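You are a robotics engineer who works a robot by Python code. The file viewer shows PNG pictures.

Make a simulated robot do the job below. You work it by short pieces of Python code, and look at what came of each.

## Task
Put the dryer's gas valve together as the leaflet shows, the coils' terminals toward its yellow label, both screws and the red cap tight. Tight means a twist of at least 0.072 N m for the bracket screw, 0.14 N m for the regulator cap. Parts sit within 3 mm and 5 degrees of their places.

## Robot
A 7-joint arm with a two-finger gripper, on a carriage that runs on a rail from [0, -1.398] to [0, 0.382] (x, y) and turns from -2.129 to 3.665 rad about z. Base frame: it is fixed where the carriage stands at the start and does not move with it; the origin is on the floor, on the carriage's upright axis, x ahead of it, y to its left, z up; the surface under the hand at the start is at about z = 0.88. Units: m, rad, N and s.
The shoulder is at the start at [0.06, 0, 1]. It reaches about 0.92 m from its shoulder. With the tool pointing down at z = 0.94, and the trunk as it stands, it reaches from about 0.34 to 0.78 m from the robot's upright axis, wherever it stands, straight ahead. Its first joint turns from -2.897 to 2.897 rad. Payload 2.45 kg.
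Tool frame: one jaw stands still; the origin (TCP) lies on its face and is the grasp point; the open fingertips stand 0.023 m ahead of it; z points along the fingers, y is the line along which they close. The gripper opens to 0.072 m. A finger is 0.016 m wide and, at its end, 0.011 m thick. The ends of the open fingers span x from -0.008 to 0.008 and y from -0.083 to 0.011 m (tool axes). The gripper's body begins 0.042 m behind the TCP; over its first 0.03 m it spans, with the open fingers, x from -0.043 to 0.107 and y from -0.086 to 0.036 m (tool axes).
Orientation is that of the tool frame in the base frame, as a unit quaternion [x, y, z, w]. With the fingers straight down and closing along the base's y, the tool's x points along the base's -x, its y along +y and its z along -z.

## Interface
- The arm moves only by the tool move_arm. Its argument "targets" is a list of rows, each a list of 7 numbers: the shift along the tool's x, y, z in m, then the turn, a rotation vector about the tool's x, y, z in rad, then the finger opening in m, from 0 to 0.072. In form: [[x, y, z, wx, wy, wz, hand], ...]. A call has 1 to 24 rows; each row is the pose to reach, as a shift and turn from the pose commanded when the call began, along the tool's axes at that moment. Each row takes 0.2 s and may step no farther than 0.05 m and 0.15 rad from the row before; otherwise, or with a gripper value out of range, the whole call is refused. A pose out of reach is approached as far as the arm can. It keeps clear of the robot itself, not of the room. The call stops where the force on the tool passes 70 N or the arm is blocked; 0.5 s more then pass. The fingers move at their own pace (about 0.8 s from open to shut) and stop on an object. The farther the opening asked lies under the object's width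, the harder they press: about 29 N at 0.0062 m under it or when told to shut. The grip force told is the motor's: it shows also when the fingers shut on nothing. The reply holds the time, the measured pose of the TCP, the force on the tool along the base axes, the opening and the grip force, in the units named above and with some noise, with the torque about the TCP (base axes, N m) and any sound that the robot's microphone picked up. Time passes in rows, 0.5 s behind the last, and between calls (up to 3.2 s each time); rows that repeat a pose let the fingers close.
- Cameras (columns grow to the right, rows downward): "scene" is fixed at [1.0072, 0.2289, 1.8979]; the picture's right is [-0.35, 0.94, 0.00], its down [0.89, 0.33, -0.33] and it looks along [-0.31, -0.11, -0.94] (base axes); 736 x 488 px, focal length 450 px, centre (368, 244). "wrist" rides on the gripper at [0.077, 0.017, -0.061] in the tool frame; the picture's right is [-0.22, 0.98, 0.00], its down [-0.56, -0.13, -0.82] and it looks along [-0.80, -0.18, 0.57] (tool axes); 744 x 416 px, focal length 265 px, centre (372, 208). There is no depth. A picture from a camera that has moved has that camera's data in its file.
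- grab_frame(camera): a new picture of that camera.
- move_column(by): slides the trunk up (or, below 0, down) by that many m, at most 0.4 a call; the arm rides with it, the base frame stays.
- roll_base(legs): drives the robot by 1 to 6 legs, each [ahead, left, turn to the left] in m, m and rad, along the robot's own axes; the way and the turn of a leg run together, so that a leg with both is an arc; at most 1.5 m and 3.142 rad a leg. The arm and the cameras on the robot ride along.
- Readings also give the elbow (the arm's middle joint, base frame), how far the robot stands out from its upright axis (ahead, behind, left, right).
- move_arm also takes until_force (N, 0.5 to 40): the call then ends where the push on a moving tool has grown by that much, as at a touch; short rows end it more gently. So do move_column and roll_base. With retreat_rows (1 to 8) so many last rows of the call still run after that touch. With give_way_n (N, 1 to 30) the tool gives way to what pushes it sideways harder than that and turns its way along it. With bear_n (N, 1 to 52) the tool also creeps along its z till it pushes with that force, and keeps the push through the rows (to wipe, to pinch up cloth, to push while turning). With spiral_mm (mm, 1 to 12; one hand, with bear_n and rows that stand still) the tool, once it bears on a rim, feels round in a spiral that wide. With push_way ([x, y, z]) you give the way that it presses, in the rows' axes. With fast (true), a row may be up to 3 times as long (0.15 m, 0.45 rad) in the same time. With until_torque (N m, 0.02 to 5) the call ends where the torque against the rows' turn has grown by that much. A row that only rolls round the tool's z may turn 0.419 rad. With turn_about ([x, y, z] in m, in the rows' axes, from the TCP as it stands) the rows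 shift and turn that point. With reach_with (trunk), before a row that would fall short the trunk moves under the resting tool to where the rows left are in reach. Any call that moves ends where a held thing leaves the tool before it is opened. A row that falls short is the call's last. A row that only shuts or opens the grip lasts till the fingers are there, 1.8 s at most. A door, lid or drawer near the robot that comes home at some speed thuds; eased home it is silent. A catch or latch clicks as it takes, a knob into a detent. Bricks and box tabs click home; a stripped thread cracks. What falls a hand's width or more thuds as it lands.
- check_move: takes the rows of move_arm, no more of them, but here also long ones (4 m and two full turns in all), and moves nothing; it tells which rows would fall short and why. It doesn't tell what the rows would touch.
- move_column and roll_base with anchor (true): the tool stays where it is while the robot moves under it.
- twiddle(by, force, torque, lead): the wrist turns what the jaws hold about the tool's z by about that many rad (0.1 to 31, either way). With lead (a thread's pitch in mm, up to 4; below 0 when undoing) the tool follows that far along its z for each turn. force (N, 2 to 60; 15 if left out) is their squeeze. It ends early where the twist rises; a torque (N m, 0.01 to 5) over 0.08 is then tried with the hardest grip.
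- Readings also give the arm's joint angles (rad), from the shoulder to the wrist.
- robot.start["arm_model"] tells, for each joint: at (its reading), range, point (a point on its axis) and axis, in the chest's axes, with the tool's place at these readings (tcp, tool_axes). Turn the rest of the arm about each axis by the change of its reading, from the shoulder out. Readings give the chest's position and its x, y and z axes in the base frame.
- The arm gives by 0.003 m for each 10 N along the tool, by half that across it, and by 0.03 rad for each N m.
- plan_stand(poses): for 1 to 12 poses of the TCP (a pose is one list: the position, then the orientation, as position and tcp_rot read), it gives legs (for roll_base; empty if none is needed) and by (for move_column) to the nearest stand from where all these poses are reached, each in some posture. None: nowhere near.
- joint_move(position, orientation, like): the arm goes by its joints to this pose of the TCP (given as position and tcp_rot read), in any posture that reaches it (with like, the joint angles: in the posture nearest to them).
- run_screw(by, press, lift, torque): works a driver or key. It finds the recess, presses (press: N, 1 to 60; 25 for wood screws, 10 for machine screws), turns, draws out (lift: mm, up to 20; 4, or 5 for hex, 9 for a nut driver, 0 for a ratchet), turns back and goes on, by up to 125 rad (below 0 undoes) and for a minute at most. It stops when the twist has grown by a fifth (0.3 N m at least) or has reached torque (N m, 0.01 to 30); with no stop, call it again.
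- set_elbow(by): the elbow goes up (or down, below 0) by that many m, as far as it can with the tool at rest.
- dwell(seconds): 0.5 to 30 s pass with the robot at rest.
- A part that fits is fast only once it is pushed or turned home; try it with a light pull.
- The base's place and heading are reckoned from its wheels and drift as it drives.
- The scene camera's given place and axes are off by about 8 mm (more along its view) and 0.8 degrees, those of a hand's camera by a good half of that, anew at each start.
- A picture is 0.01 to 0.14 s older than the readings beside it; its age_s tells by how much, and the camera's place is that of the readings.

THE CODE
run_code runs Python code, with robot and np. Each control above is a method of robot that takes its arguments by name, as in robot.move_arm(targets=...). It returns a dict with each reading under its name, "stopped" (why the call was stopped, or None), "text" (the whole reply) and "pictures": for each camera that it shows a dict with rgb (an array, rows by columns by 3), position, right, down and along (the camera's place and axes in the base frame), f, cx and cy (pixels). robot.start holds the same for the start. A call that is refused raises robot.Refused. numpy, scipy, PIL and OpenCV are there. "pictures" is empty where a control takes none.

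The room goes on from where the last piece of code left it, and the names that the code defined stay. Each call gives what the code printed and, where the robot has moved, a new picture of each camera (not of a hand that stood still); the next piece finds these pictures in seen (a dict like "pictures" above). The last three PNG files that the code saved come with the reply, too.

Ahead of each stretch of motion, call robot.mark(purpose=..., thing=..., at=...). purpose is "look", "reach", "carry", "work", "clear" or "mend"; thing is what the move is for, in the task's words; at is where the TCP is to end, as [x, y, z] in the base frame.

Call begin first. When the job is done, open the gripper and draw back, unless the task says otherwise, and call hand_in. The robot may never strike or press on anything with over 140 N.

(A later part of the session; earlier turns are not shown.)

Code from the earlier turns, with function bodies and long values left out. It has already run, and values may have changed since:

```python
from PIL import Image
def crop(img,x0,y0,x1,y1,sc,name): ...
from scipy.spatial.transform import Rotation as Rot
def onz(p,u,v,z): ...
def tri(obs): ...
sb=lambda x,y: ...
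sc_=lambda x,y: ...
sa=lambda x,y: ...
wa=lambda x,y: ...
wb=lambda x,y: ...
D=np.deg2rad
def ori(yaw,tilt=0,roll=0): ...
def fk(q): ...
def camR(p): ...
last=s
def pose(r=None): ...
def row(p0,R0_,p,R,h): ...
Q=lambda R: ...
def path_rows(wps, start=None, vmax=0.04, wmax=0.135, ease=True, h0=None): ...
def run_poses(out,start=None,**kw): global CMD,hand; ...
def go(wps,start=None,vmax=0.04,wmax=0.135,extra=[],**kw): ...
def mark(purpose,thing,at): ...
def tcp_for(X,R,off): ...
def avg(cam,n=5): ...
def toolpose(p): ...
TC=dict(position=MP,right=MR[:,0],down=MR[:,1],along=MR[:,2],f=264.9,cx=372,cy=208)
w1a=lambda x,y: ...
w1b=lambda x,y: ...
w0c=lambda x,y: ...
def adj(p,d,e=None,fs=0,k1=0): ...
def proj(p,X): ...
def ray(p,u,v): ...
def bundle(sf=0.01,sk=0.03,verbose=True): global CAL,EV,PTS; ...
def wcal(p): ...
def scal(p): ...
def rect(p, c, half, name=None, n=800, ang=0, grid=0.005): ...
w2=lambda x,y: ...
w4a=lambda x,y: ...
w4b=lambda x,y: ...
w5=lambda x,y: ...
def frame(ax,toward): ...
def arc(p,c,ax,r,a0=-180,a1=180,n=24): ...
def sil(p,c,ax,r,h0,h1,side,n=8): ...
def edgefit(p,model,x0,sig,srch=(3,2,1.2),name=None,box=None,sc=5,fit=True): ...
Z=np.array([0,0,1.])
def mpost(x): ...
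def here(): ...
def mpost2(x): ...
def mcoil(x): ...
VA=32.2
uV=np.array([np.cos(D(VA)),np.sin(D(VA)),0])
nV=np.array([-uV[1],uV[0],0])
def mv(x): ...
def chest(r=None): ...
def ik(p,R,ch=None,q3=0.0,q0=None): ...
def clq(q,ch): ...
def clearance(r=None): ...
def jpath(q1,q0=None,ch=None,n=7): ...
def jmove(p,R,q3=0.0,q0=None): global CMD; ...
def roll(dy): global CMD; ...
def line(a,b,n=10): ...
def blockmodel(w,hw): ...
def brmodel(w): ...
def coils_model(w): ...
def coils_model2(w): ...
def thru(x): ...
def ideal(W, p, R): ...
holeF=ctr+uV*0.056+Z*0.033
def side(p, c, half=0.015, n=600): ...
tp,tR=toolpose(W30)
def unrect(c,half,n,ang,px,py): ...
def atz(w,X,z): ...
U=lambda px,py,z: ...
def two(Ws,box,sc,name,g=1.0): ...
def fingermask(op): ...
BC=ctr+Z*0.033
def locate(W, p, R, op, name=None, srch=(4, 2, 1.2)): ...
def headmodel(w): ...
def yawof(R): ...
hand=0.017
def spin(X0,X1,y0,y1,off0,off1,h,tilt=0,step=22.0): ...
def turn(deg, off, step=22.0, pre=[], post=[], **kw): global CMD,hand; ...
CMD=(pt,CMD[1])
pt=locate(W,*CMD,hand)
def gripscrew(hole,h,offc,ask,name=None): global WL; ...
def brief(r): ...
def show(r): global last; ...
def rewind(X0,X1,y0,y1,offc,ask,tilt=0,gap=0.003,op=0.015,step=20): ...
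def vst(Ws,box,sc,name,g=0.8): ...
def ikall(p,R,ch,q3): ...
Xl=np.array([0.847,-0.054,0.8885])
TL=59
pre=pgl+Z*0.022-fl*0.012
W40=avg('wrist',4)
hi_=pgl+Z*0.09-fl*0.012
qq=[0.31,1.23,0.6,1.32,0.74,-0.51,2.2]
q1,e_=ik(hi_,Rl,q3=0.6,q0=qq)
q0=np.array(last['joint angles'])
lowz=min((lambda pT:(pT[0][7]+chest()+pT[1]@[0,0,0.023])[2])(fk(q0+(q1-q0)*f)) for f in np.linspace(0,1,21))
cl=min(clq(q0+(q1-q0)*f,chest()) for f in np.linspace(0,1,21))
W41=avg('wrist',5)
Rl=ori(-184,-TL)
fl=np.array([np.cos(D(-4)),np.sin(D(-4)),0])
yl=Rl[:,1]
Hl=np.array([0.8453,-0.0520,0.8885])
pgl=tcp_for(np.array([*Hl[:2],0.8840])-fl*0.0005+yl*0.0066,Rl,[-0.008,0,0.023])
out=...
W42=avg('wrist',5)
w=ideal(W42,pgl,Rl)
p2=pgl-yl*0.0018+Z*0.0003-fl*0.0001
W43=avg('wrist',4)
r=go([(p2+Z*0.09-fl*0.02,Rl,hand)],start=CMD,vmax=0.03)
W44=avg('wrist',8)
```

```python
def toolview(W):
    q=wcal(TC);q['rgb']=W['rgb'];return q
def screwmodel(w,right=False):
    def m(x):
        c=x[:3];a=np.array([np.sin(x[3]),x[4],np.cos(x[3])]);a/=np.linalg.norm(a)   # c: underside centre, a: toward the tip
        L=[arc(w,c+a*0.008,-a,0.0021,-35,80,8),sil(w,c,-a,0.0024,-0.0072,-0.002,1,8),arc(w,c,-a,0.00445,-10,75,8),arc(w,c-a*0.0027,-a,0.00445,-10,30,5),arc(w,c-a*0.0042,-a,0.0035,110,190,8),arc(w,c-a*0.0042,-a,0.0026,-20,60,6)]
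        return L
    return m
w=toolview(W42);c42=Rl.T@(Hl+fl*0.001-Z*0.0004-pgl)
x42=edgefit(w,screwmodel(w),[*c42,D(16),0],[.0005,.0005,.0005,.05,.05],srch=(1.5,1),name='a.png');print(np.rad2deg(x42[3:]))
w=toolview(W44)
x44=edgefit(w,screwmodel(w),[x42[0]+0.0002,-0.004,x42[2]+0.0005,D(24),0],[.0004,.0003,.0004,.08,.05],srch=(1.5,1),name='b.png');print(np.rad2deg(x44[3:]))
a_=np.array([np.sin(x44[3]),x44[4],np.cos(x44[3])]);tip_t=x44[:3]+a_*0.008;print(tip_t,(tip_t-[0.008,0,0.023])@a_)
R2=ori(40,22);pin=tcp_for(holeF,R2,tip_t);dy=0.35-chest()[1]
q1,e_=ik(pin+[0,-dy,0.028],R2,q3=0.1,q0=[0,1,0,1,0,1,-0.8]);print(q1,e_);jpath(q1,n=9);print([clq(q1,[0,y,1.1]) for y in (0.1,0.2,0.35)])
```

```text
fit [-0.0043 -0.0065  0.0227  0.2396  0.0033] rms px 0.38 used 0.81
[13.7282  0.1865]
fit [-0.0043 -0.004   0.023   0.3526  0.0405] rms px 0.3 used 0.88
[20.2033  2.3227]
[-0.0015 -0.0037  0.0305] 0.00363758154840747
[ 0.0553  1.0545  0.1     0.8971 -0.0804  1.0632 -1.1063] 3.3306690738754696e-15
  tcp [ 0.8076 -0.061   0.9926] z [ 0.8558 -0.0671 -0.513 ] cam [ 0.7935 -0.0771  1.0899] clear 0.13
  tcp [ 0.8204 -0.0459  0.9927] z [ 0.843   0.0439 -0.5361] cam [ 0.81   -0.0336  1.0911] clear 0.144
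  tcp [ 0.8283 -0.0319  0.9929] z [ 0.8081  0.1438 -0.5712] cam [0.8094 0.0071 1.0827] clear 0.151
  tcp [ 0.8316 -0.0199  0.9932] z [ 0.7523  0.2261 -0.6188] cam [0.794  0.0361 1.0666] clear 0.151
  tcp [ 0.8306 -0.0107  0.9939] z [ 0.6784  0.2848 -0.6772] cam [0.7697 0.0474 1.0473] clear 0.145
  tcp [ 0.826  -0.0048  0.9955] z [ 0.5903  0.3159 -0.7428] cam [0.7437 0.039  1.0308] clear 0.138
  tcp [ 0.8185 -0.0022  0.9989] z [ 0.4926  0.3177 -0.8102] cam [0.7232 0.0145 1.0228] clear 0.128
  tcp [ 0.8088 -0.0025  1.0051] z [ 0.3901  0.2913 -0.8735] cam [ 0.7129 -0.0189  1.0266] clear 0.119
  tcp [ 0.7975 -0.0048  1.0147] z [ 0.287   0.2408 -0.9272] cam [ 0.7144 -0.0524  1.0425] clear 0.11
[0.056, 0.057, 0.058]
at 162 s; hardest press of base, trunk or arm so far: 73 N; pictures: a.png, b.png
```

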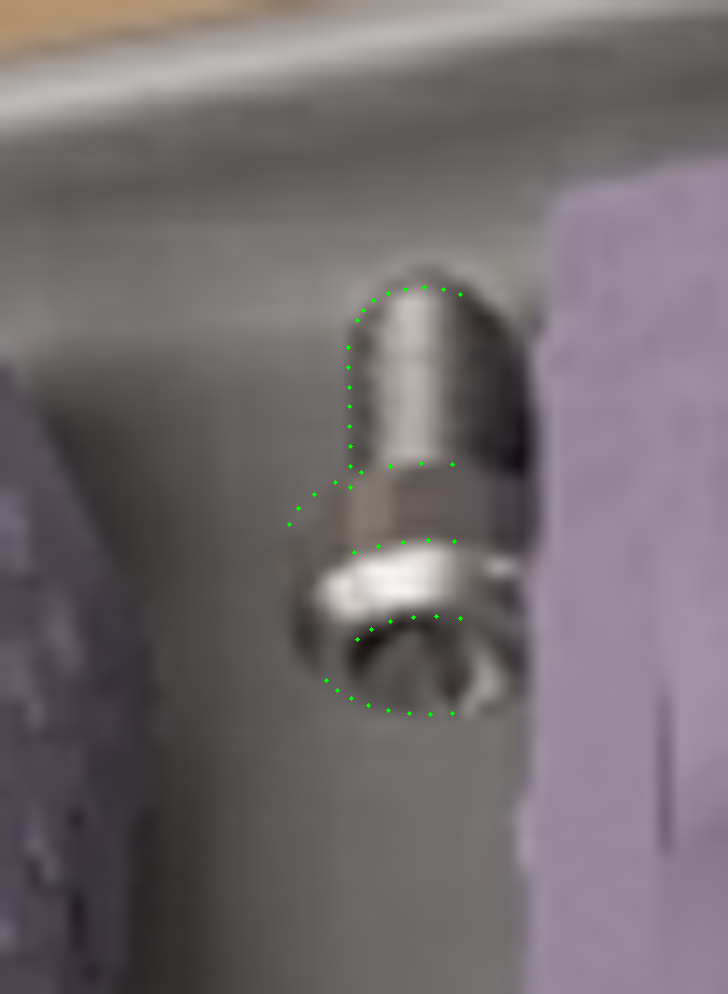

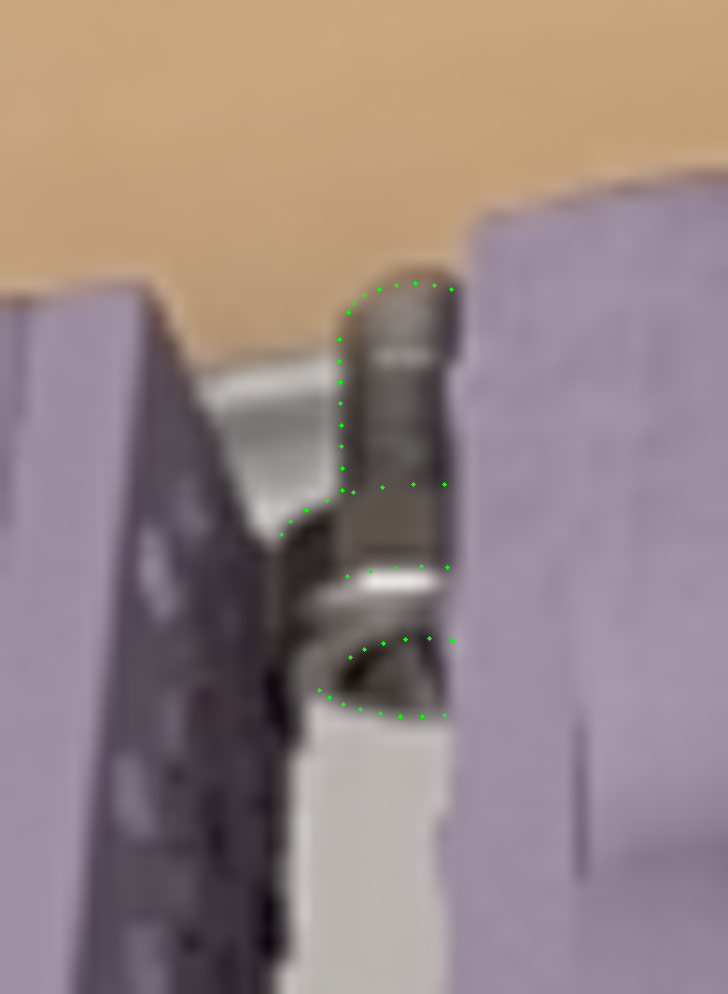

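```python
tip_t=np.array([-0.0012,-0.0037,0.0307]);T2=21;Y2=36
R2=ori(Y2,T2);pin=tcp_for(holeF,R2,tip_t)
mark('carry','second screw',pin)
jmove(pin+[0,-dy,0.026],R2,q3=0.1,q0=[0,1,0,1,0,1,-0.8])
assert min(clq(last['joint angles'],[0,y,chest()[2]]) for y in (0.1,0.2,0.35))>0.04 and last['grip_width']>0.007
roll(dy)
W45=avg('wrist',5);tp,tR=toolpose(W45);pm=(tp+pose()[0])/2;print(pm,Q(tR),last['tcp_rot'],Q(R2))
pt=locate(W45,pm,R2,0.008,'a.png');print(pt)
crop(W45['rgb'],280,60,400,190,8,'b.png')
rect(ideal(W45,pt,R2),holeF-uV*0.015,0.035,'c.png',ang=VA,n=840)
```

```text
Traceback (most recent call last):
  File "code66", line 5, in <module>
    jmove(pin+[0,-dy,0.026],R2,q3=0.1,q0=[0,1,0,1,0,1,-0.8])
    ~~~~~^^^^^^^^^^^^^^^^^^^^^^^^^^^^^^^^^^^^^^^^^^^^^^^^^^^
  File "code27", line 5, in jmove
    r=robot.joint_move(position=[float(x) for x in p],orientation=Q(R),like=[float(x) for x in q]);show(r);CMD=(np.array(p),R);print('want',q,'clear',clearance());return r
Refused: it found no way there; nothing moved
at 162 s; hardest press of base, trunk or arm so far: 73 N; pictures: scene, wrist
```

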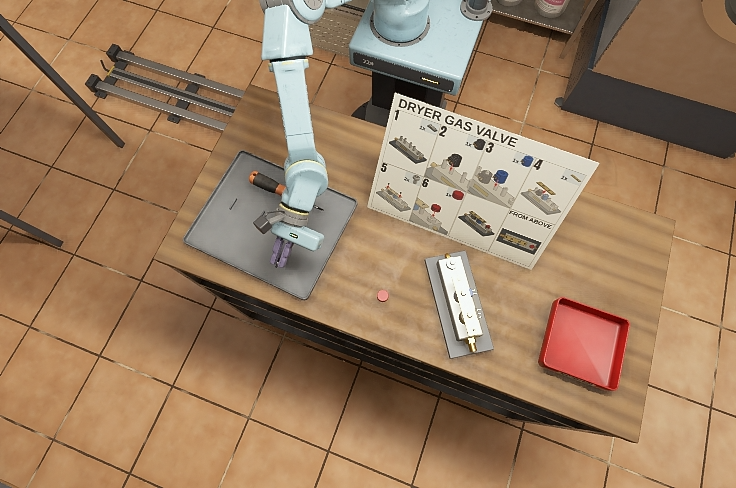

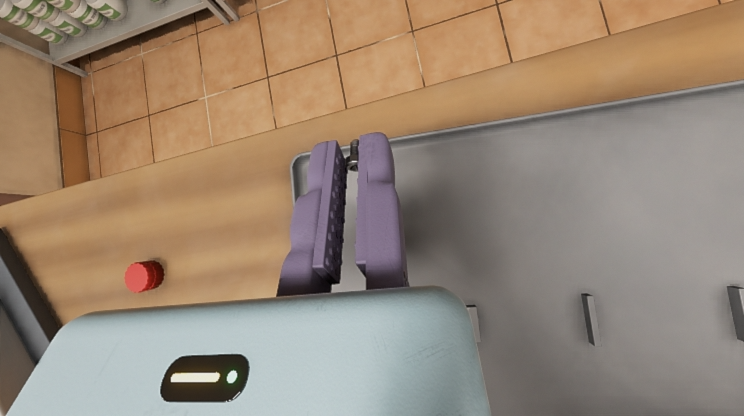

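```python
def safej(q1):
    q0=np.array(last['joint angles']);F=np.linspace(0,1,21)
    lowz=min((lambda pT:(pT[0][7]+chest()+pT[1]@[0,0,0.03])[2])(fk(q0+(q1-q0)*f)) for f in F);return lowz,min(clq(q0+(q1-q0)*f,chest()) for f in F)
done=False
for yw in (25,10,-10,-40):
    R_=ori(yw,T2);p_=tcp_for(holeF,R_,tip_t)+[0,-dy,0.026]
    q1,e_=ik(p_,R_,q3=0.1,q0=[0,1,0,1,0,1,-0.8]);lz,cl=safej(q1);print(yw,q1,lz,cl)
    if lz<0.94 or cl<0.05: continue
    try: jmove(p_,R_,q3=0.1,q0=[0,1,0,1,0,1,-0.8]);done=True;break
    except robot.Refused as ex: print('refused',ex)
print(done,last['joint angles'])
```

```text
25 [ 0.0285  1.0288  0.1     0.9544 -0.1699  0.9655 -0.7317] 0.973300011391227 0.11
refused it found no way there; nothing moved
10 [ 0.0009  1.0133  0.1     0.9883 -0.2899  0.908  -0.3478] 0.972623880380313 0.108
refused it found no way there; nothing moved
-10 [-0.0394  1.0232  0.1     0.9666 -0.492   0.9449  0.1374] 0.9676919611928959 0.096
refused it found no way there; nothing moved
-40 [-0.0953  1.1091  0.1     0.7787 -0.7529  1.219   0.6659] 0.9538718692731067 0.06
refused it found no way there; nothing moved
False [0.37, 1.042, 0.607, 1.477, 0.803, -0.564, 2.253]
at 162 s; hardest press of base, trunk or arm so far: 73 N; pictures: scene, wrist
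```

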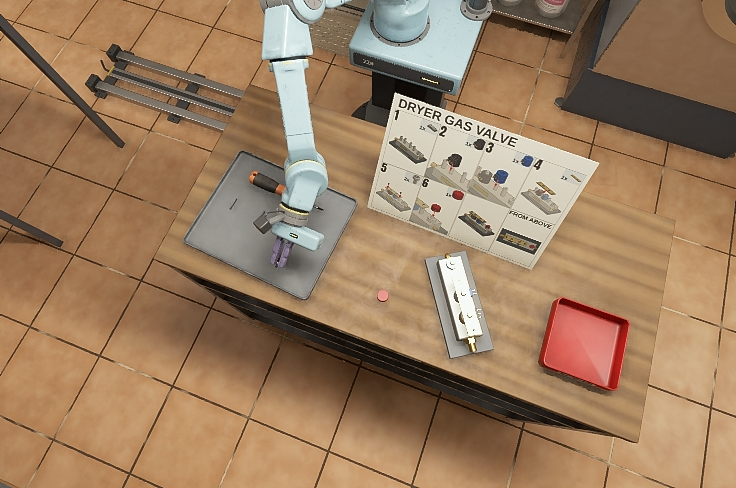

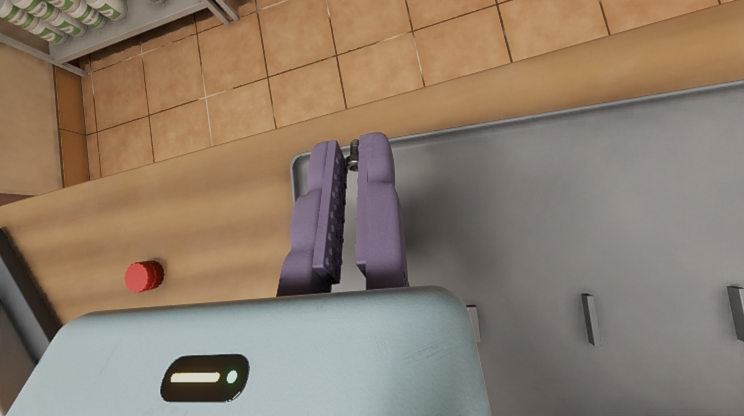

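```python
q0=np.array(last['joint angles']);tgt=pin+[0,-dy,0.026]
q1,e_=ik(tgt,R2,q3=0.6,q0=[0,1,0,1,0,1,-0.8]);print(q1)
pf0,T0=fk(q0);dp=CMD[0]-(pf0[7]+chest());dR=Rot.from_matrix(CMD[1]@Rot.from_matrix(T0).as_matrix().T).as_rotvec()
def along(Qs):
    o=[]
    for i,q in enumerate(Qs):
        g=1-(i+1)/len(Qs);p_,T_=fk(q);o.append((p_[7]+chest()+dp*g,(Rot.from_rotvec(dR*g)*Rot.from_matrix(T_)).as_matrix(),hand))
    return o
F=np.linspace(0,1,25)[1:]
Qs=[]
for f in F:
    q=q0+(q1-q0)*f;q[6]=q0[6]+(q1[6]-q0[6])*f**1.3;Qs.append(q)
out=along(Qs)
st=[Rot.from_matrix(a[1].T@b[1]).magnitude() for a,b in zip([(0,CMD[1])]+out[:-1],out)];print(np.round(st,2),min(o[0][2] for o in out))
rc=robot.check_move(targets=[[float(x) for x in row(*CMD,*o)] for o in out]);print({k:v for k,v in rc.items() if k!='pictures'})
```

```text
[ 0.2292  1.1128  0.6     0.9007 -0.6874  1.081  -0.7429]
[0.09 0.1  0.12 0.13 0.13 0.14 0.14 0.15 0.15 0.16 0.16 0.16 0.17 0.17 0.17 0.17 0.17 0.17 0.17 0.17 0.17 0.17 0.17 0.17] 0.9970735219603981
{'stopped': None, 'text': 'would fall short: row 21, 22, 23, 24 (row 21: joint 5, 7 at its end (1 is at the shoulder); short by 0.002 m and 0.628 rad; another posture of the arm reaches the last pose; with reach_with the robot looks for a place from which the rows are in reach)', 'would fall short': 'row 21, 22, 23, 24 (row 21: joint 5, 7 at its end (1 is at the shoulder); short by 0.002 m and 0.628 rad; another posture of the arm reaches the last pose; with reach_with the robot looks for a place from which the rows are in reach)'}
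at 162 s; hardest press of base, trunk or arm so far: 73 N; pictures: scene, wrist
```

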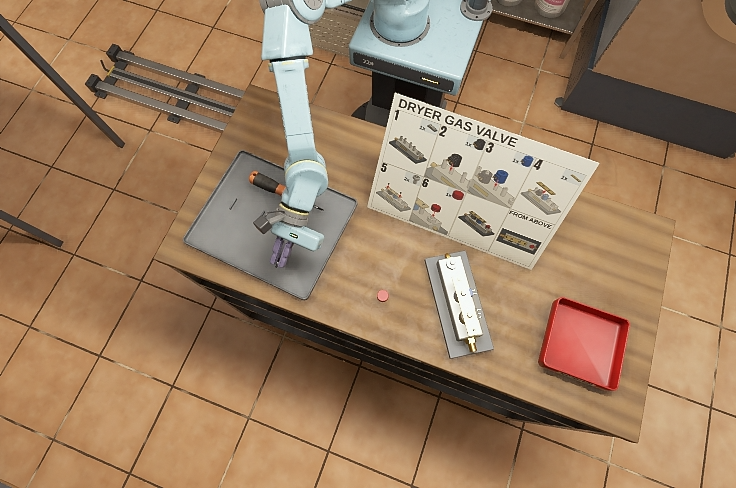

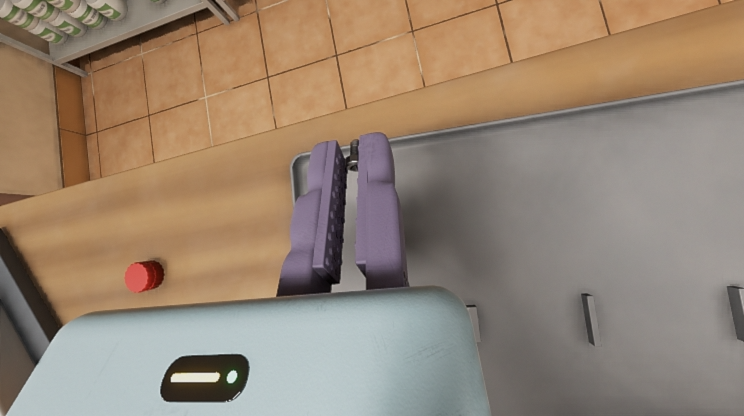

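```python
wr=tgt-R2[:,2]*0.1816
R_=ori(36-180,-TL);p_=wr+R_[:,2]*0.1816+[-0.03,0,-0.04]
q1,e_=ik(p_,R_,q3=-0.2,q0=[0,1,0,1,1.2,0.5,1.5]);print(p_,q1,e_,safej(q1));jpath(q1,n=5)
assert q1[5]>0.2 and safej(q1)[1]>0.05
mark('carry','second screw',pin)
jmove(p_,R_,q3=-0.2,q0=[0,1,0,1,1.2,0.5,1.5]);print(last['joint angles'])
out=path_rows([(tgt,R2,hand)],CMD);print(len(out),Rot.from_matrix(CMD[1].T@R2).as_rotvec())
```

```text
[0.841  0.0498 1.0492] [-0.0891  1.0122 -0.2     1.137   1.4032  0.7415  1.1463] 6.77622402633915e-10 (np.float64(0.9384386355530009), 0.094)
  tcp [ 0.8076 -0.061   0.9926] z [ 0.8558 -0.0671 -0.513 ] cam [ 0.7935 -0.0771  1.0899] clear 0.13
  tcp [ 0.8084 -0.048   0.9622] z [ 0.7646  0.0326 -0.6436] cam [ 0.8122 -0.063   1.0607] clear 0.139
  tcp [ 0.8153 -0.0262  0.9625] z [ 0.7103  0.1663 -0.684 ] cam [ 0.8272 -0.0418  1.0602] clear 0.127
  tcp [0.8282 0.0062 0.9922] z [ 0.6957  0.327  -0.6396] cam [ 0.8385 -0.0113  1.0898] clear 0.109
  tcp [0.841  0.0498 1.0492] z [ 0.6935  0.5038 -0.515 ] cam [0.8408 0.0286 1.1467] clear 0.094
Traceback (most recent call last):
  File "code69", line 7, in <module>
    jmove(p_,R_,q3=-0.2,q0=[0,1,0,1,1.2,0.5,1.5]);print(last['joint angles'])
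    ~~~~~^^^^^^^^^^^^^^^^^^^^^^^^^^^^^^^^^^^^^^^^
  File "code27", line 5, in jmove
    r=robot.joint_move(position=[float(x) for x in p],orientation=Q(R),like=[float(x) for x in q]);show(r);CMD=(np.array(p),R);print('want',q,'clear',clearance());return r
Refused: it found no way there; nothing moved
at 162 s; hardest press of base, trunk or arm so far: 73 N; pictures: scene, wrist
```

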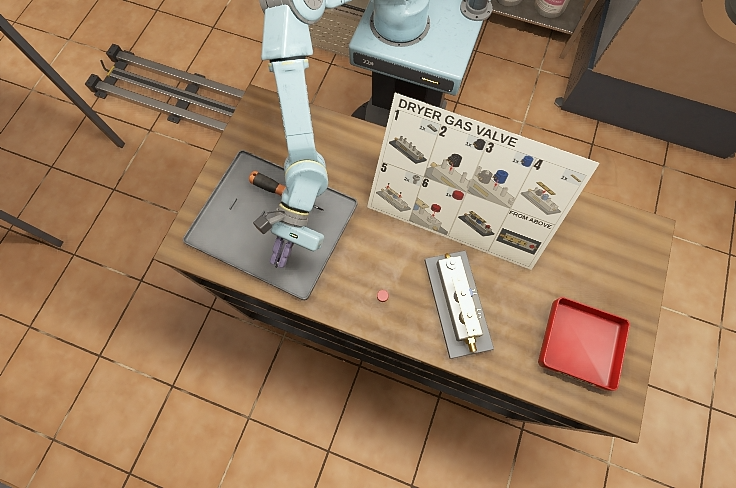

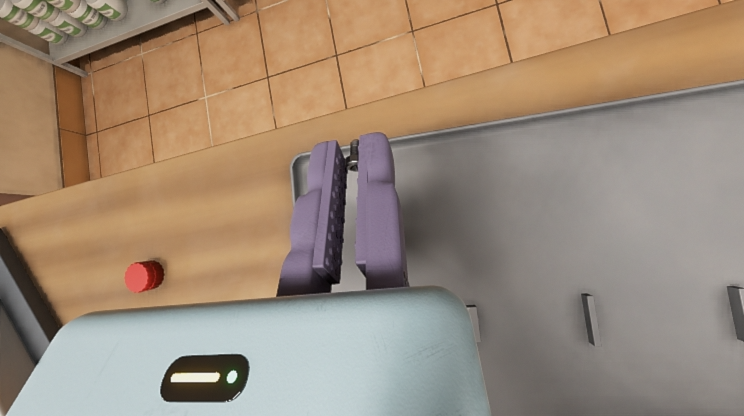

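```python
q0=np.array(last['joint angles'])
def family(q3e,q5c,fc,pw,n=24):
    q1,e_=ik(tgt,R2,q3=q3e,q0=[0,1,0,1,0,1,-0.8]);Qs=[]
    for f in np.linspace(0,1,n+1)[1:]:
        q=q0+(q1-q0)*f
        q[4]=np.interp(f,[0,fc*0.55,fc*1.3,1],[q0[4],q5c,q5c,q1[4]]);q[5]=np.interp(f,[0,fc*0.5,fc,1],[q0[5],-0.42,0,q1[5]]);q[6]=q0[6]+(q1[6]-q0[6])*f**pw;Qs.append(q)
    return along(Qs)
good=[]
for q3e in (0.2,0.5,0.8):
    for q5c in (0.3,0.0,-0.3):
        for pw in (1,2):
            out=family(q3e,q5c,0.45,pw);t=robot.check_move(targets=[[float(x) for x in row(*CMD,*o)] for o in out])['text']
            print(q3e,q5c,pw,round(min(o[0][2] for o in out),3),t[:90])
```

```text
0.2 0.3 1 1.0 would fall short: row 21, 22, 23, 24 (row 21: joint 5, 7 at its end (1 is at the shoulder)
0.2 0.3 2 1.0 would fall short: row 22, 23, 24 (row 22: joint 5, 7 at its end (1 is at the shoulder); sh
0.2 0.0 1 1.002 would fall short: row 20, 21, 22, 23, 24 (row 20: joint 5, 7 at its end (1 is at the shoul
0.2 0.0 2 1.002 would fall short: row 22, 23, 24 (row 22: joint 5, 7 at its end (1 is at the shoulder); sh
0.2 -0.3 1 0.999 would fall short: row 19, 20, 21, 22, 23, 24 (row 19: joint 5, 7 at its end (1 is at the s
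0.2 -0.3 2 0.998 would fall short: row 22, 23, 24 (row 22: joint 5, 7 at its end (1 is at the shoulder); sh
0.5 0.3 1 1.002 would fall short: row 21, 22, 23, 24 (row 21: joint 5, 7 at its end (1 is at the shoulder)
0.5 0.3 2 1.002 would fall short: row 23, 24 (row 23: joint 5, 7 at its end (1 is at the shoulder); short 
0.5 0.0 1 1.005 would fall short: row 21, 22, 23, 24 (row 21: joint 5, 7 at its end (1 is at the shoulder)
0.5 0.0 2 1.005 would fall short: row 22, 23, 24 (row 22: joint 5, 7 at its end (1 is at the shoulder); sh
0.5 -0.3 1 1.008 would fall short: row 20, 21, 22, 23, 24 (row 20: joint 5, 7 at its end (1 is at the shoul
0.5 -0.3 2 1.008 would fall short: row 22, 23, 24 (row 22: joint 5, 7 at its end (1 is at the shoulder); sh
0.8 0.3 1 1.002 would fall short: row 21, 22, 23, 24 (row 21: joint 5, 7 at its end (1 is at the shoulder)
0.8 0.3 2 1.002 would fall short: row 23, 24 (row 23: joint 5, 7 at its end (1 is at the shoulder); short 
0.8 0.0 1 1.005 would fall short: row 21, 22, 23, 24 (row 21: joint 5, 7 at its end (1 is at the shoulder)
0.8 0.0 2 1.005 would fall short: row 22, 23, 24 (row 22: joint 5, 7 at its end (1 is at the shoulder); sh
0.8 -0.3 1 1.008 would fall short: row 20, 21, 22, 23, 24 (row 20: joint 5, 7 at its end (1 is at the shoul
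0.8 -0.3 2 1.008 would fall short: row 22, 23, 24 (row 22: joint 5, 7 at its end (1 is at the shoulder); sh
at 162 s; hardest press of base, trunk or arm so far: 73 N; pictures: scene, wrist
```

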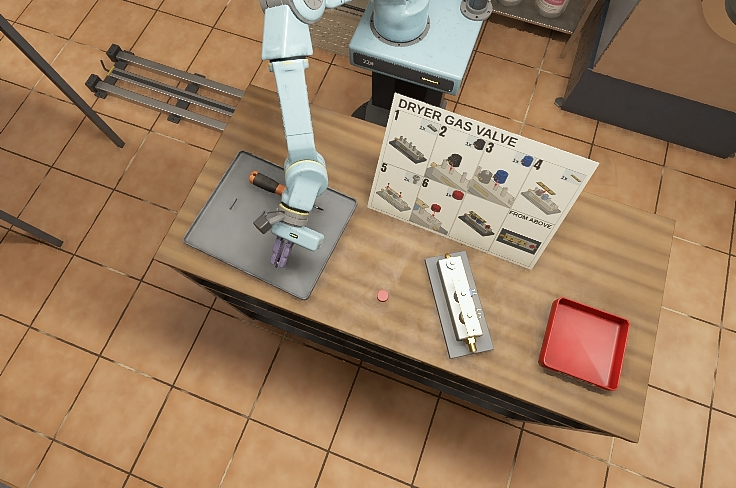

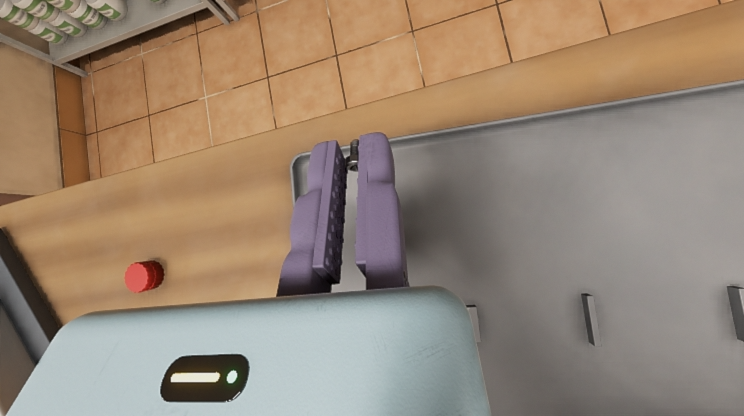

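```python
pf0,T0=fk(q0);w0=pf0[5]+chest()+dp
def family2(lat,q5c,n=12):
    Qs=[]
    for f in np.linspace(0,1,n+1)[1:]:
        q=q0.copy();q[5]=q0[5]+(0.55-q0[5])*f;q[4]=np.interp(f,[0,0.3,1],[q0[4],q5c,q5c]);q[6]=q0[6]-(q[4]-q0[4])*0.5;q[1]=q0[1]-0.2*f;q[2]=q0[2]+lat*min(1,f*2);Qs.append(q)
    return along(Qs)
def rest(o):
    p,R,h=o;Rm=ori(-70,5);return [((p+tgt)/2+Z*0.01,Rm,h),(tgt,R2,h)]
for q5c in (0.8,0.2):
    for lat in (-0.4,-0.3,-0.2,-0.1,-0.05,0,0.05,0.1,0.2,0.3,0.4):
        out=family2(lat,q5c);out+=rest(out[-1]);t=robot.check_move(targets=[[float(x) for x in row(*CMD,*o)] for o in out])['text']
        print(q5c,lat,round(min(o[0][2] for o in out),3),t[:110])
```

```text
0.8 -0.4 0.964 would fall short: row 14 (row 14: joint 5, 7 at its end (1 is at the shoulder); short by 0.002 m and 0.07 rad;
0.8 -0.3 0.974 would fall short: row 14 (row 14: joint 5, 7 at its end (1 is at the shoulder); short by 0.002 m and 0.07 rad;
0.8 -0.2 0.987 would fall short: row 14 (row 14: joint 5, 7 at its end (1 is at the shoulder); short by 0.002 m and 0.07 rad;
0.8 -0.1 0.994 would fall short: row 14 (row 14: joint 5, 7 at its end (1 is at the shoulder); short by 0.002 m and 0.07 rad;
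0.8 -0.05 0.996 would fall short: row 14 (row 14: joint 5, 7 at its end (1 is at the shoulder); short by 0.002 m and 0.07 rad;
0.8 0 0.997 would fall short: row 14 (row 14: joint 5, 7 at its end (1 is at the shoulder); short by 0.002 m and 0.07 rad;
0.8 0.05 0.999 would fall short: row 14 (row 14: joint 5, 7 at its end (1 is at the shoulder); short by 0.001 m and 0.07 rad;
0.8 0.1 1.001 would fall short: row 14 (row 14: joint 5, 7 at its end (1 is at the shoulder); short by 0.001 m and 0.07 rad;
0.8 0.2 1.005 would fall short: row 14 (row 14: joint 5, 7 at its end (1 is at the shoulder); short by 0.001 m and 0.07 rad;
0.8 0.3 1.009 would fall short: row 14 (row 14: joint 5, 7 at its end (1 is at the shoulder); short by 0.001 m and 0.07 rad;
0.8 0.4 1.013 would fall short: row 14 (row 14: joint 5, 7 at its end (1 is at the shoulder); short by 0.001 m and 0.07 rad;
0.2 -0.4 0.964 would fall short: row 14 (row 14: joint 5, 7 at its end (1 is at the shoulder); short by 0.003 m and 0.07 rad;
0.2 -0.3 0.975 would fall short: row 14 (row 14: joint 5, 7 at its end (1 is at the shoulder); short by 0.003 m and 0.07 rad;
0.2 -0.2 0.99 would fall short: row 14 (row 14: joint 5, 7 at its end (1 is at the shoulder); short by 0.002 m and 0.07 rad;
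0.2 -0.1 1.002 would fall short: row 14 (row 14: joint 5, 7 at its end (1 is at the shoulder); short by 0.002 m and 0.07 rad;
0.2 -0.05 1.004 would fall short: row 14 (row 14: joint 5, 7 at its end (1 is at the shoulder); short by 0.002 m and 0.07 rad;
0.2 0 1.006 would fall short: row 14 (row 14: joint 5, 7 at its end (1 is at the shoulder); short by 0.002 m and 0.07 rad;
0.2 0.05 1.008 would fall short: row 14 (row 14: joint 5, 7 at its end (1 is at the shoulder); short by 0.002 m and 0.07 rad;
0.2 0.1 1.01 would fall short: row 14 (row 14: joint 5, 7 at its end (1 is at the shoulder); short by 0.002 m and 0.07 rad;
0.2 0.2 1.013 would fall short: row 14 (row 14: joint 5, 7 at its end (1 is at the shoulder); short by 0.002 m and 0.07 rad;
0.2 0.3 1.013 would fall short: row 14 (row 14: joint 5, 7 at its end (1 is at the shoulder); short by 0.001 m and 0.07 rad;
0.2 0.4 1.013 would fall short: row 14 (row 14: joint 5, 7 at its end (1 is at the shoulder); short by 0.001 m and 0.07 rad;
at 162 s; hardest press of base, trunk or arm so far: 73 N; pictures: scene, wrist
```

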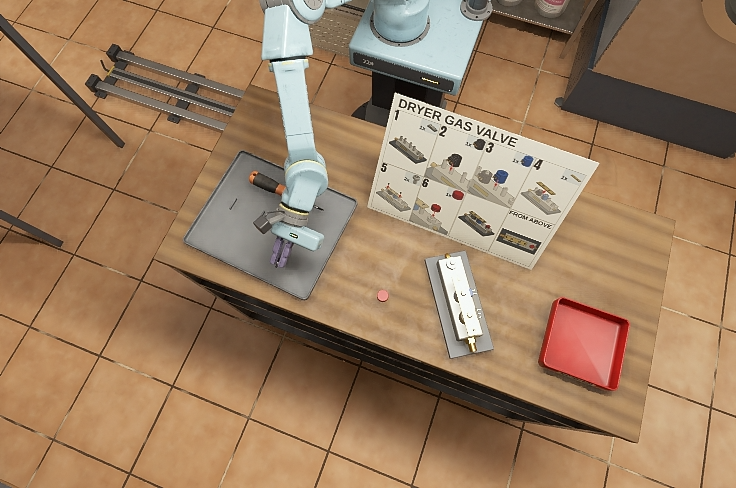

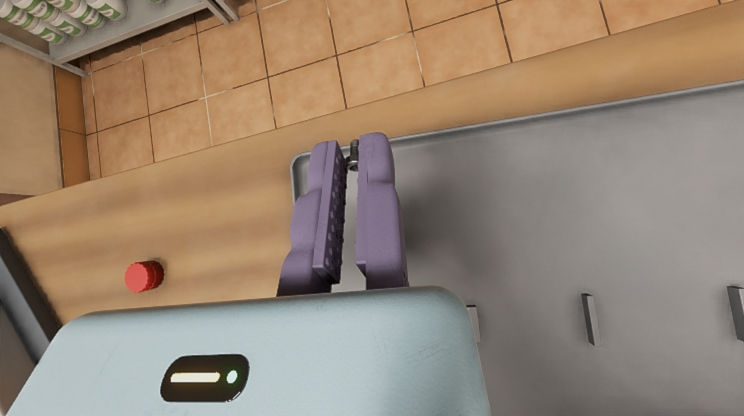

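```python
cands=[]
g0=CMD[1].T@Z
for wx in (0.66,0.70,0.73):
  for wz in (1.10,1.14,1.18):
    for yw in (5,15,28):
      for q3 in (0.6,0.3,0.0):
        R_=ori(yw-180,-TL);p_=np.array([wx,-0.04,wz])+R_[:,2]*0.1816
        q1,e_=ik(p_,R_,q3=q3,q0=[0,1,q3,1,1.3,0.4,1.4])
        if e_>2e-4 or q1[5]<0.25 or q1[4]>2.0: continue
        dev=max(np.rad2deg(np.arccos(np.clip((fk(q0+(q1-q0)*f)[1].T@Z)@g0,-1,1))) for f in np.linspace(0,1,9))
        cands.append((dev,p_,R_,q1,q3,(wx,wz,yw)))
cands.sort(key=lambda c:c[0]);print(len(cands))
done=False
for dev,p_,R_,q1,q3,info in cands[:4]:
    lz,cl=safej(q1);print(round(dev,1),info,q1.round(2),lz,cl)
    if lz<0.94 or cl<0.06: continue
    try: jmove(p_,R_,q3=q3,q0=q1);done=True;break
    except robot.Refused as ex: print('refused',ex)
print(done,last['joint angles'])
```

```text
25
2.0 (0.73, 1.18, 28) [0.13 1.02 0.3  1.02 0.77 0.37 1.75] 0.9771870349863618 0.13
  p [0.8678, 0.0327, 1.0867] F [0.0, 0.1, -0.2] M [0.03, 0.04, 0.0] g 0.0081 22.2 q3 0.295 q7 1.731 cl 0.136 []
want [0.1337 1.0194 0.3    1.0164 0.7651 0.3729 1.7469] clear 0.136
True [0.141, 1.016, 0.295, 1.021, 0.78, 0.377, 1.731]
at 164 s; hardest press of base, trunk or arm so far: 73 N; pictures: scene, wrist
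```

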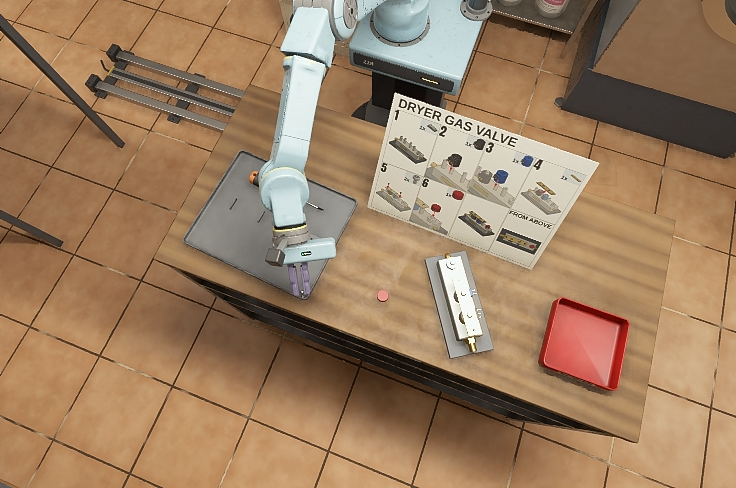

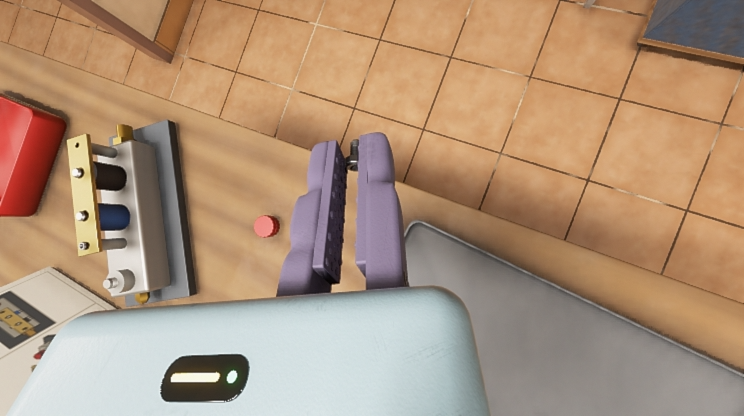

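```python
W46=avg('wrist',3);P46=CMD
q0=np.array(last['joint angles']);pf0,T0=fk(q0);dp=CMD[0]-(pf0[7]+chest());dR=Rot.from_matrix(CMD[1]@Rot.from_matrix(T0).as_matrix().T).as_rotvec()
q1,e_=ik(tgt,R2,q3=0.5,q0=[0,1,0,1,0,1,-0.8])
out=along([q0+(q1-q0)*f for f in np.linspace(0,1,25)[1:]]);out[-1]=(tgt,R2,hand)
print(max(Rot.from_matrix(a[1].T@b[1]).magnitude() for a,b in zip([(0,CMD[1])]+out[:-1],out)),min(o[0][2] for o in out))
t=robot.check_move(targets=[[float(x) for x in row(*CMD,*o)] for o in out])['text'];print(t);assert t.startswith('every')
mark('carry','second screw',pin)
r=run_poses(out,start=CMD)
if r['joint angles'][2]>0.4: show(robot.set_elbow(by=0.05))
print(last['joint angles'])
assert min(clq(last['joint angles'],[0,y,chest()[2]]) for y in (0.1,0.2,0.35))>0.04 and last['grip_width']>0.007
roll(dy)
W45=avg('wrist',5);tp,tR=toolpose(W45);pm=(tp+pose()[0])/2;print(pm,Q(tR),last['tcp_rot'],Q(R2))
pt=locate(W45,pm,R2,0.008,'a.png');print(pt)
crop(W45['rgb'],280,60,400,190,8,'b.png')
rect(ideal(W45,pt,R2),holeF-uV*0.015,0.035,'c.png',ang=VA,n=840)
```

```text
0.1422488299764369 1.0132308775540098
would fall short: row 24 (row 24: joint 5, 7 at its end (1 is at the shoulder); short by 0.002 m and 0.07 rad; another posture of the arm reaches the last pose; with reach_with the robot looks for a place from which the rows are in reach)
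Traceback (most recent call last):
  File "code73", line 7, in <module>
    t=robot.check_move(targets=[[float(x) for x in row(*CMD,*o)] for o in out])['text'];print(t);assert t.startswith('every')
                                                                                                        ~~~~~~~~~~~~^^^^^^^^^
AssertionError
at 164 s; hardest press of base, trunk or arm so far: 73 N; pictures: scene, wrist
```

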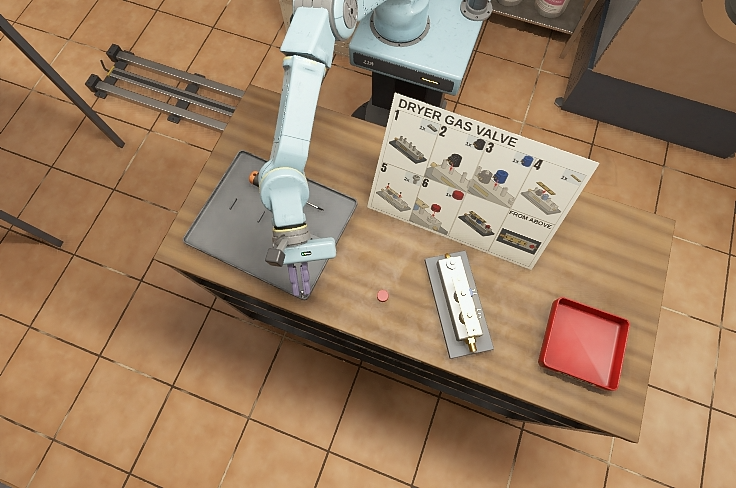

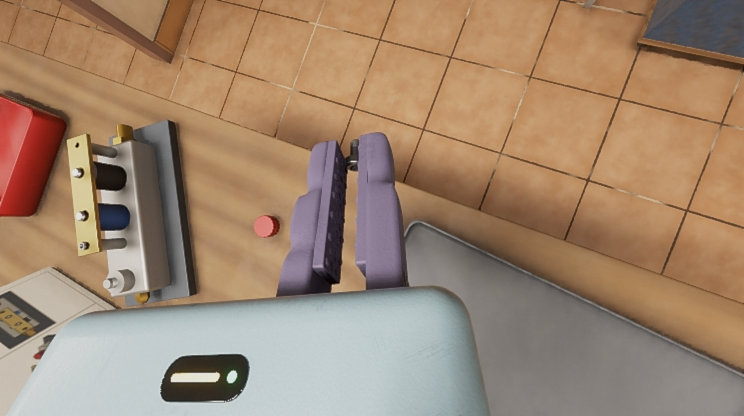

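```python
def mkrows(p0,Rs_,ch):
    rows=[];prev=np.zeros(3)
    for o in ch:
        x=np.array(row(p0,Rs_,*o));v=x[3:6];a=np.linalg.norm(v)
        if a>1e-6:
            v2=v*(a-2*np.pi)/a
            if np.linalg.norm(v2-prev)<np.linalg.norm(v-prev): x[3:6]=v2
        prev=x[3:6];rows.append([float(t) for t in x])
    return rows
def run_poses(out,start=None,**kw):
    global hand,CMD
    p0,Rs_=start if start is not None else pose()
    nch=int(np.ceil(len(out)/24)); per=int(np.ceil(len(out)/nch))
    for i in range(0,len(out),per):
        ch=out[i:i+per]
        r=robot.move_arm(targets=mkrows(p0,Rs_,ch),**kw); show(r)
        hand=ch[-1][2]; p0,Rs_=ch[-1][0],ch[-1][1]; CMD=(p0,Rs_)
        if r['stopped']: print('STOPPED'); CMD=pose(); break
    return r
t=robot.check_move(targets=mkrows(*CMD,out))['text'];print(t);assert t.startswith('every')
mark('carry','second screw',pin)
r=run_poses(out,start=CMD)
if r['joint angles'][2]>0.4: show(robot.set_elbow(by=0.05))
print(last['joint angles'])
assert min(clq(last['joint angles'],[0,y,chest()[2]]) for y in (0.1,0.2,0.35))>0.04 and last['grip_width']>0.007
roll(dy)
W45=avg('wrist',5);tp,tR=toolpose(W45);pm=(tp+pose()[0])/2;print(pm,Q(tR),last['tcp_rot'],Q(R2))
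pt=locate(W45,pm,R2,0.008,'a.png');print(pt)
crop(W45['rgb'],280,60,400,190,8,'b.png')
rect(ideal(W45,pt,R2),holeF-uV*0.015,0.035,'c.png',ang=VA,n=840)
```

```text
every row is in reach
  p [0.7966, -0.0036, 1.0138] F [0.1, -0.5, 0.1] M [-0.03, 0.0, -0.03] g 0.0081 22.2 q3 0.471 q7 -0.803 cl 0.135 []
  p [0.7965, -0.0017, 1.0139] F [-0.5, -0.3, 0.6] M [-0.05, 0.02, -0.03] g 0.0081 22.1 q3 0.346 q7 -0.867 cl 0.127 ['out of reach, approached as far as the arm can: row 1']
[0.148, 1.066, 0.346, 0.911, -0.386, 1.042, -0.867]
  p [0.7983, 0.3793, 1.0138] F [0.1, -0.1, -0.2] M [0.0, -0.01, 0.01] g 0.0081 22.8 q3 0.346 q7 -0.867 cl 0.055 []
[0.7977 0.3838 1.0132] [-0.      0.3477  1.0983] 0.055
[0.7988 0.3792 1.0143] [-0.30316175998355266, 0.9348562776442584, 0.05633828213590884, 0.1759621703627542] [-0.302, 0.936, 0.056, 0.175] [-0.30384247623982996, 0.935130987017888, 0.05631387435592253, 0.17331628401977844]
fit [-0.0002  0.0001  0.0011  0.0006  0.0004  0.0159  0.0001  0.0014] rms px 0.3 used 0.77
[0.7989 0.379  1.0132]
at 173 s; hardest press of base, trunk or arm so far: 73 N; pictures: scene, wrist, a.png, b.png, c.png
```

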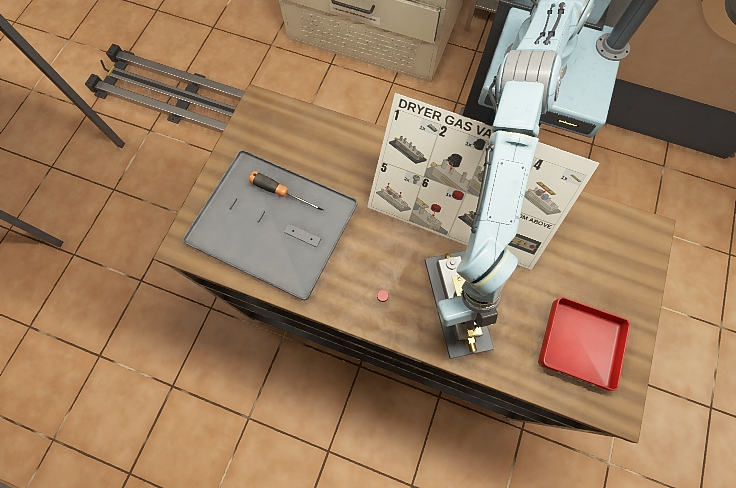

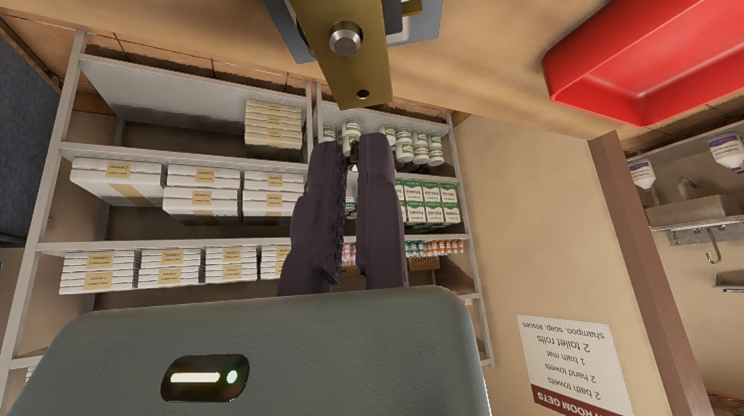

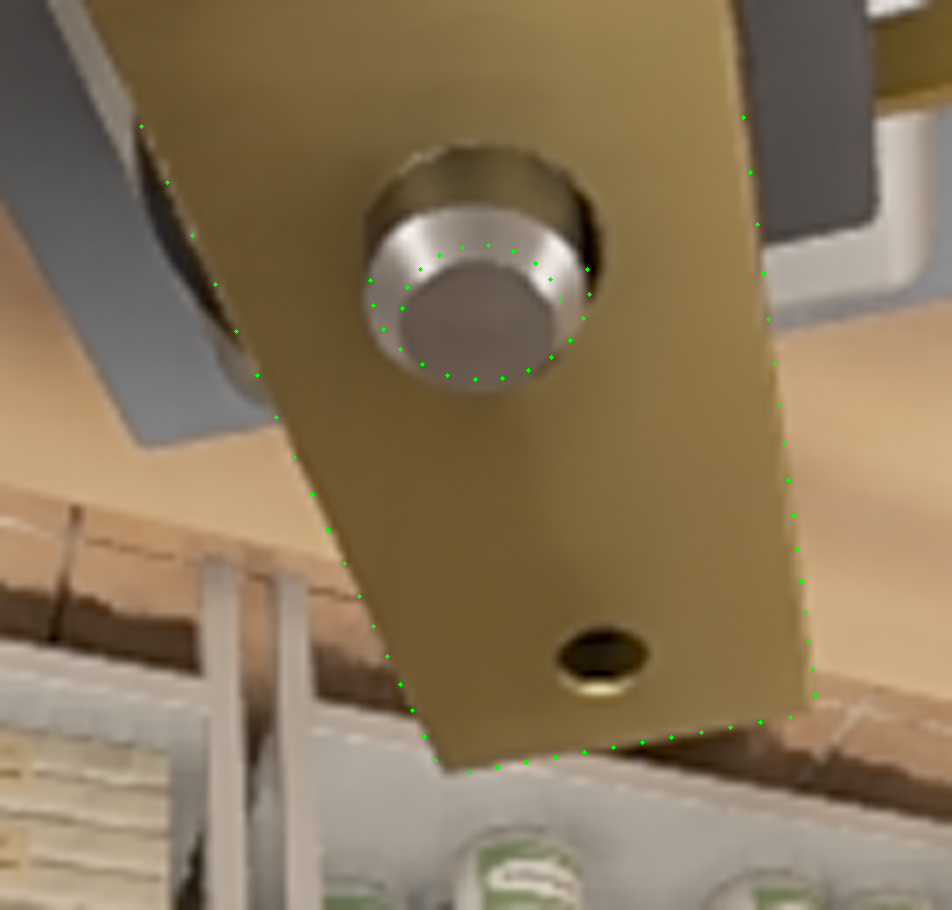

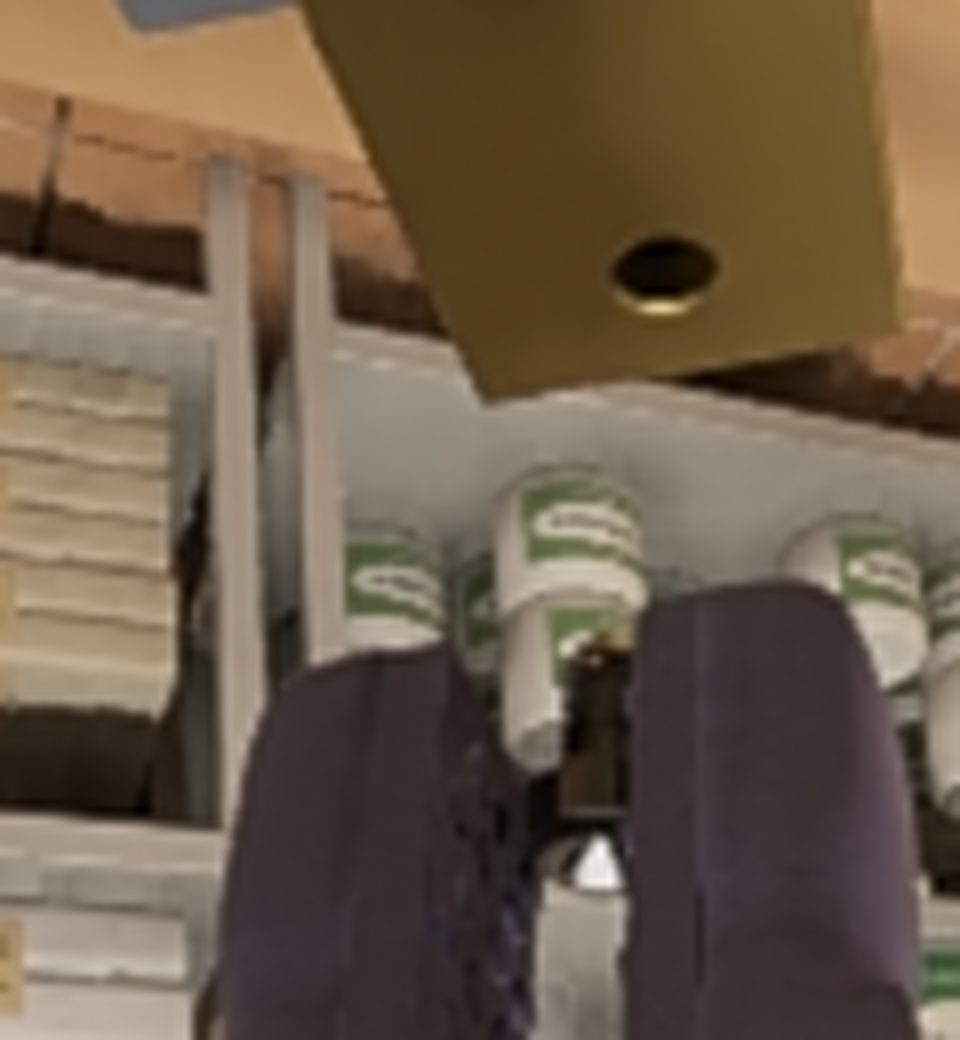

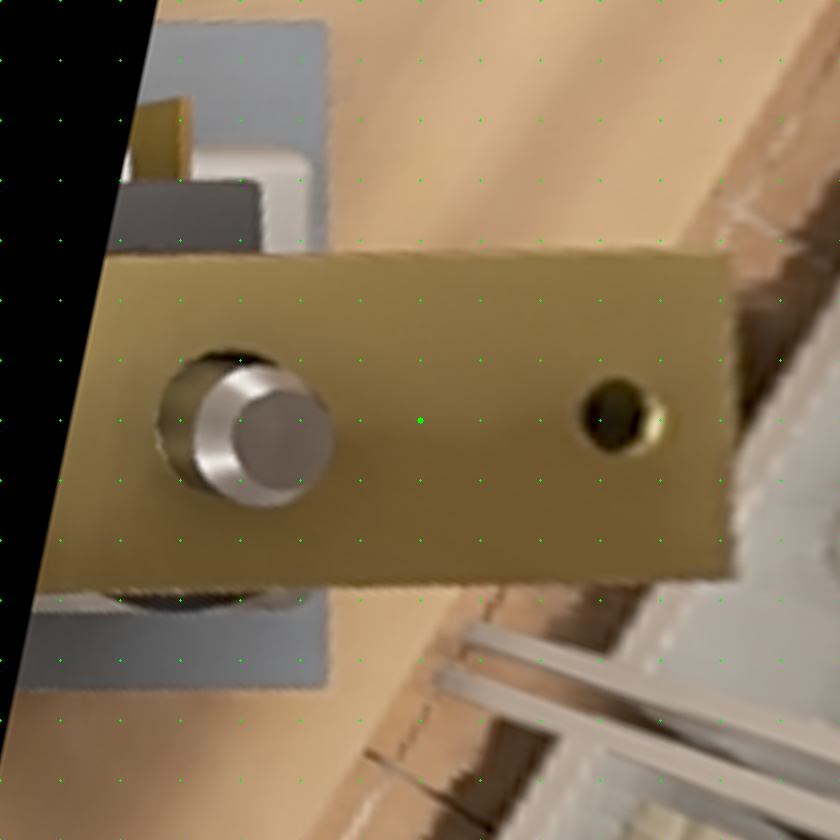

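```python
pt=pt-uV*0.0006+nV*0.0009
dB=uV*0.0007+nV*0.0009
mark('carry','second screw',pin)
r=go([(pin+dB+Z*0.008,R2,hand),(pin+dB+Z*0.0025,R2,hand)],start=(pt,R2),vmax=0.008);print(CMD[0])
W47=avg('wrist',6);print(toolpose(W47)[0])
w=ideal(W47,*CMD)
rect(w,holeF-uV*0.025,0.045,'c.png',ang=VA,n=1080)
T_=CMD[0]+R2@tip_t
edgefit(w,lambda x:[arc(w,T_,Z,0.0023),arc(w,T_-Z*0.0025,Z,0.0032),arc(w,BC+uV*0.024+Z*0.005,Z,0.004),arc(w,BC-uV*0.024+Z*0.005,Z,0.004)],[0],None,name='b.png',box=(300,50,400,180),sc=8,fit=False)
```

```text
p [0.7986, 0.3838, 0.9895] F [0.9, -0.1, 0.5] M [-0.03, -0.01, 0.0] g 0.0081 22.3 q3 0.346 q7 -0.846 cl 0.045 []
[0.7978 0.385  0.9897]
[0.7984 0.3858 0.9901]
at 174 s; hardest press of base, trunk or arm so far: 73 N; pictures: scene, wrist, c.png, b.png
```

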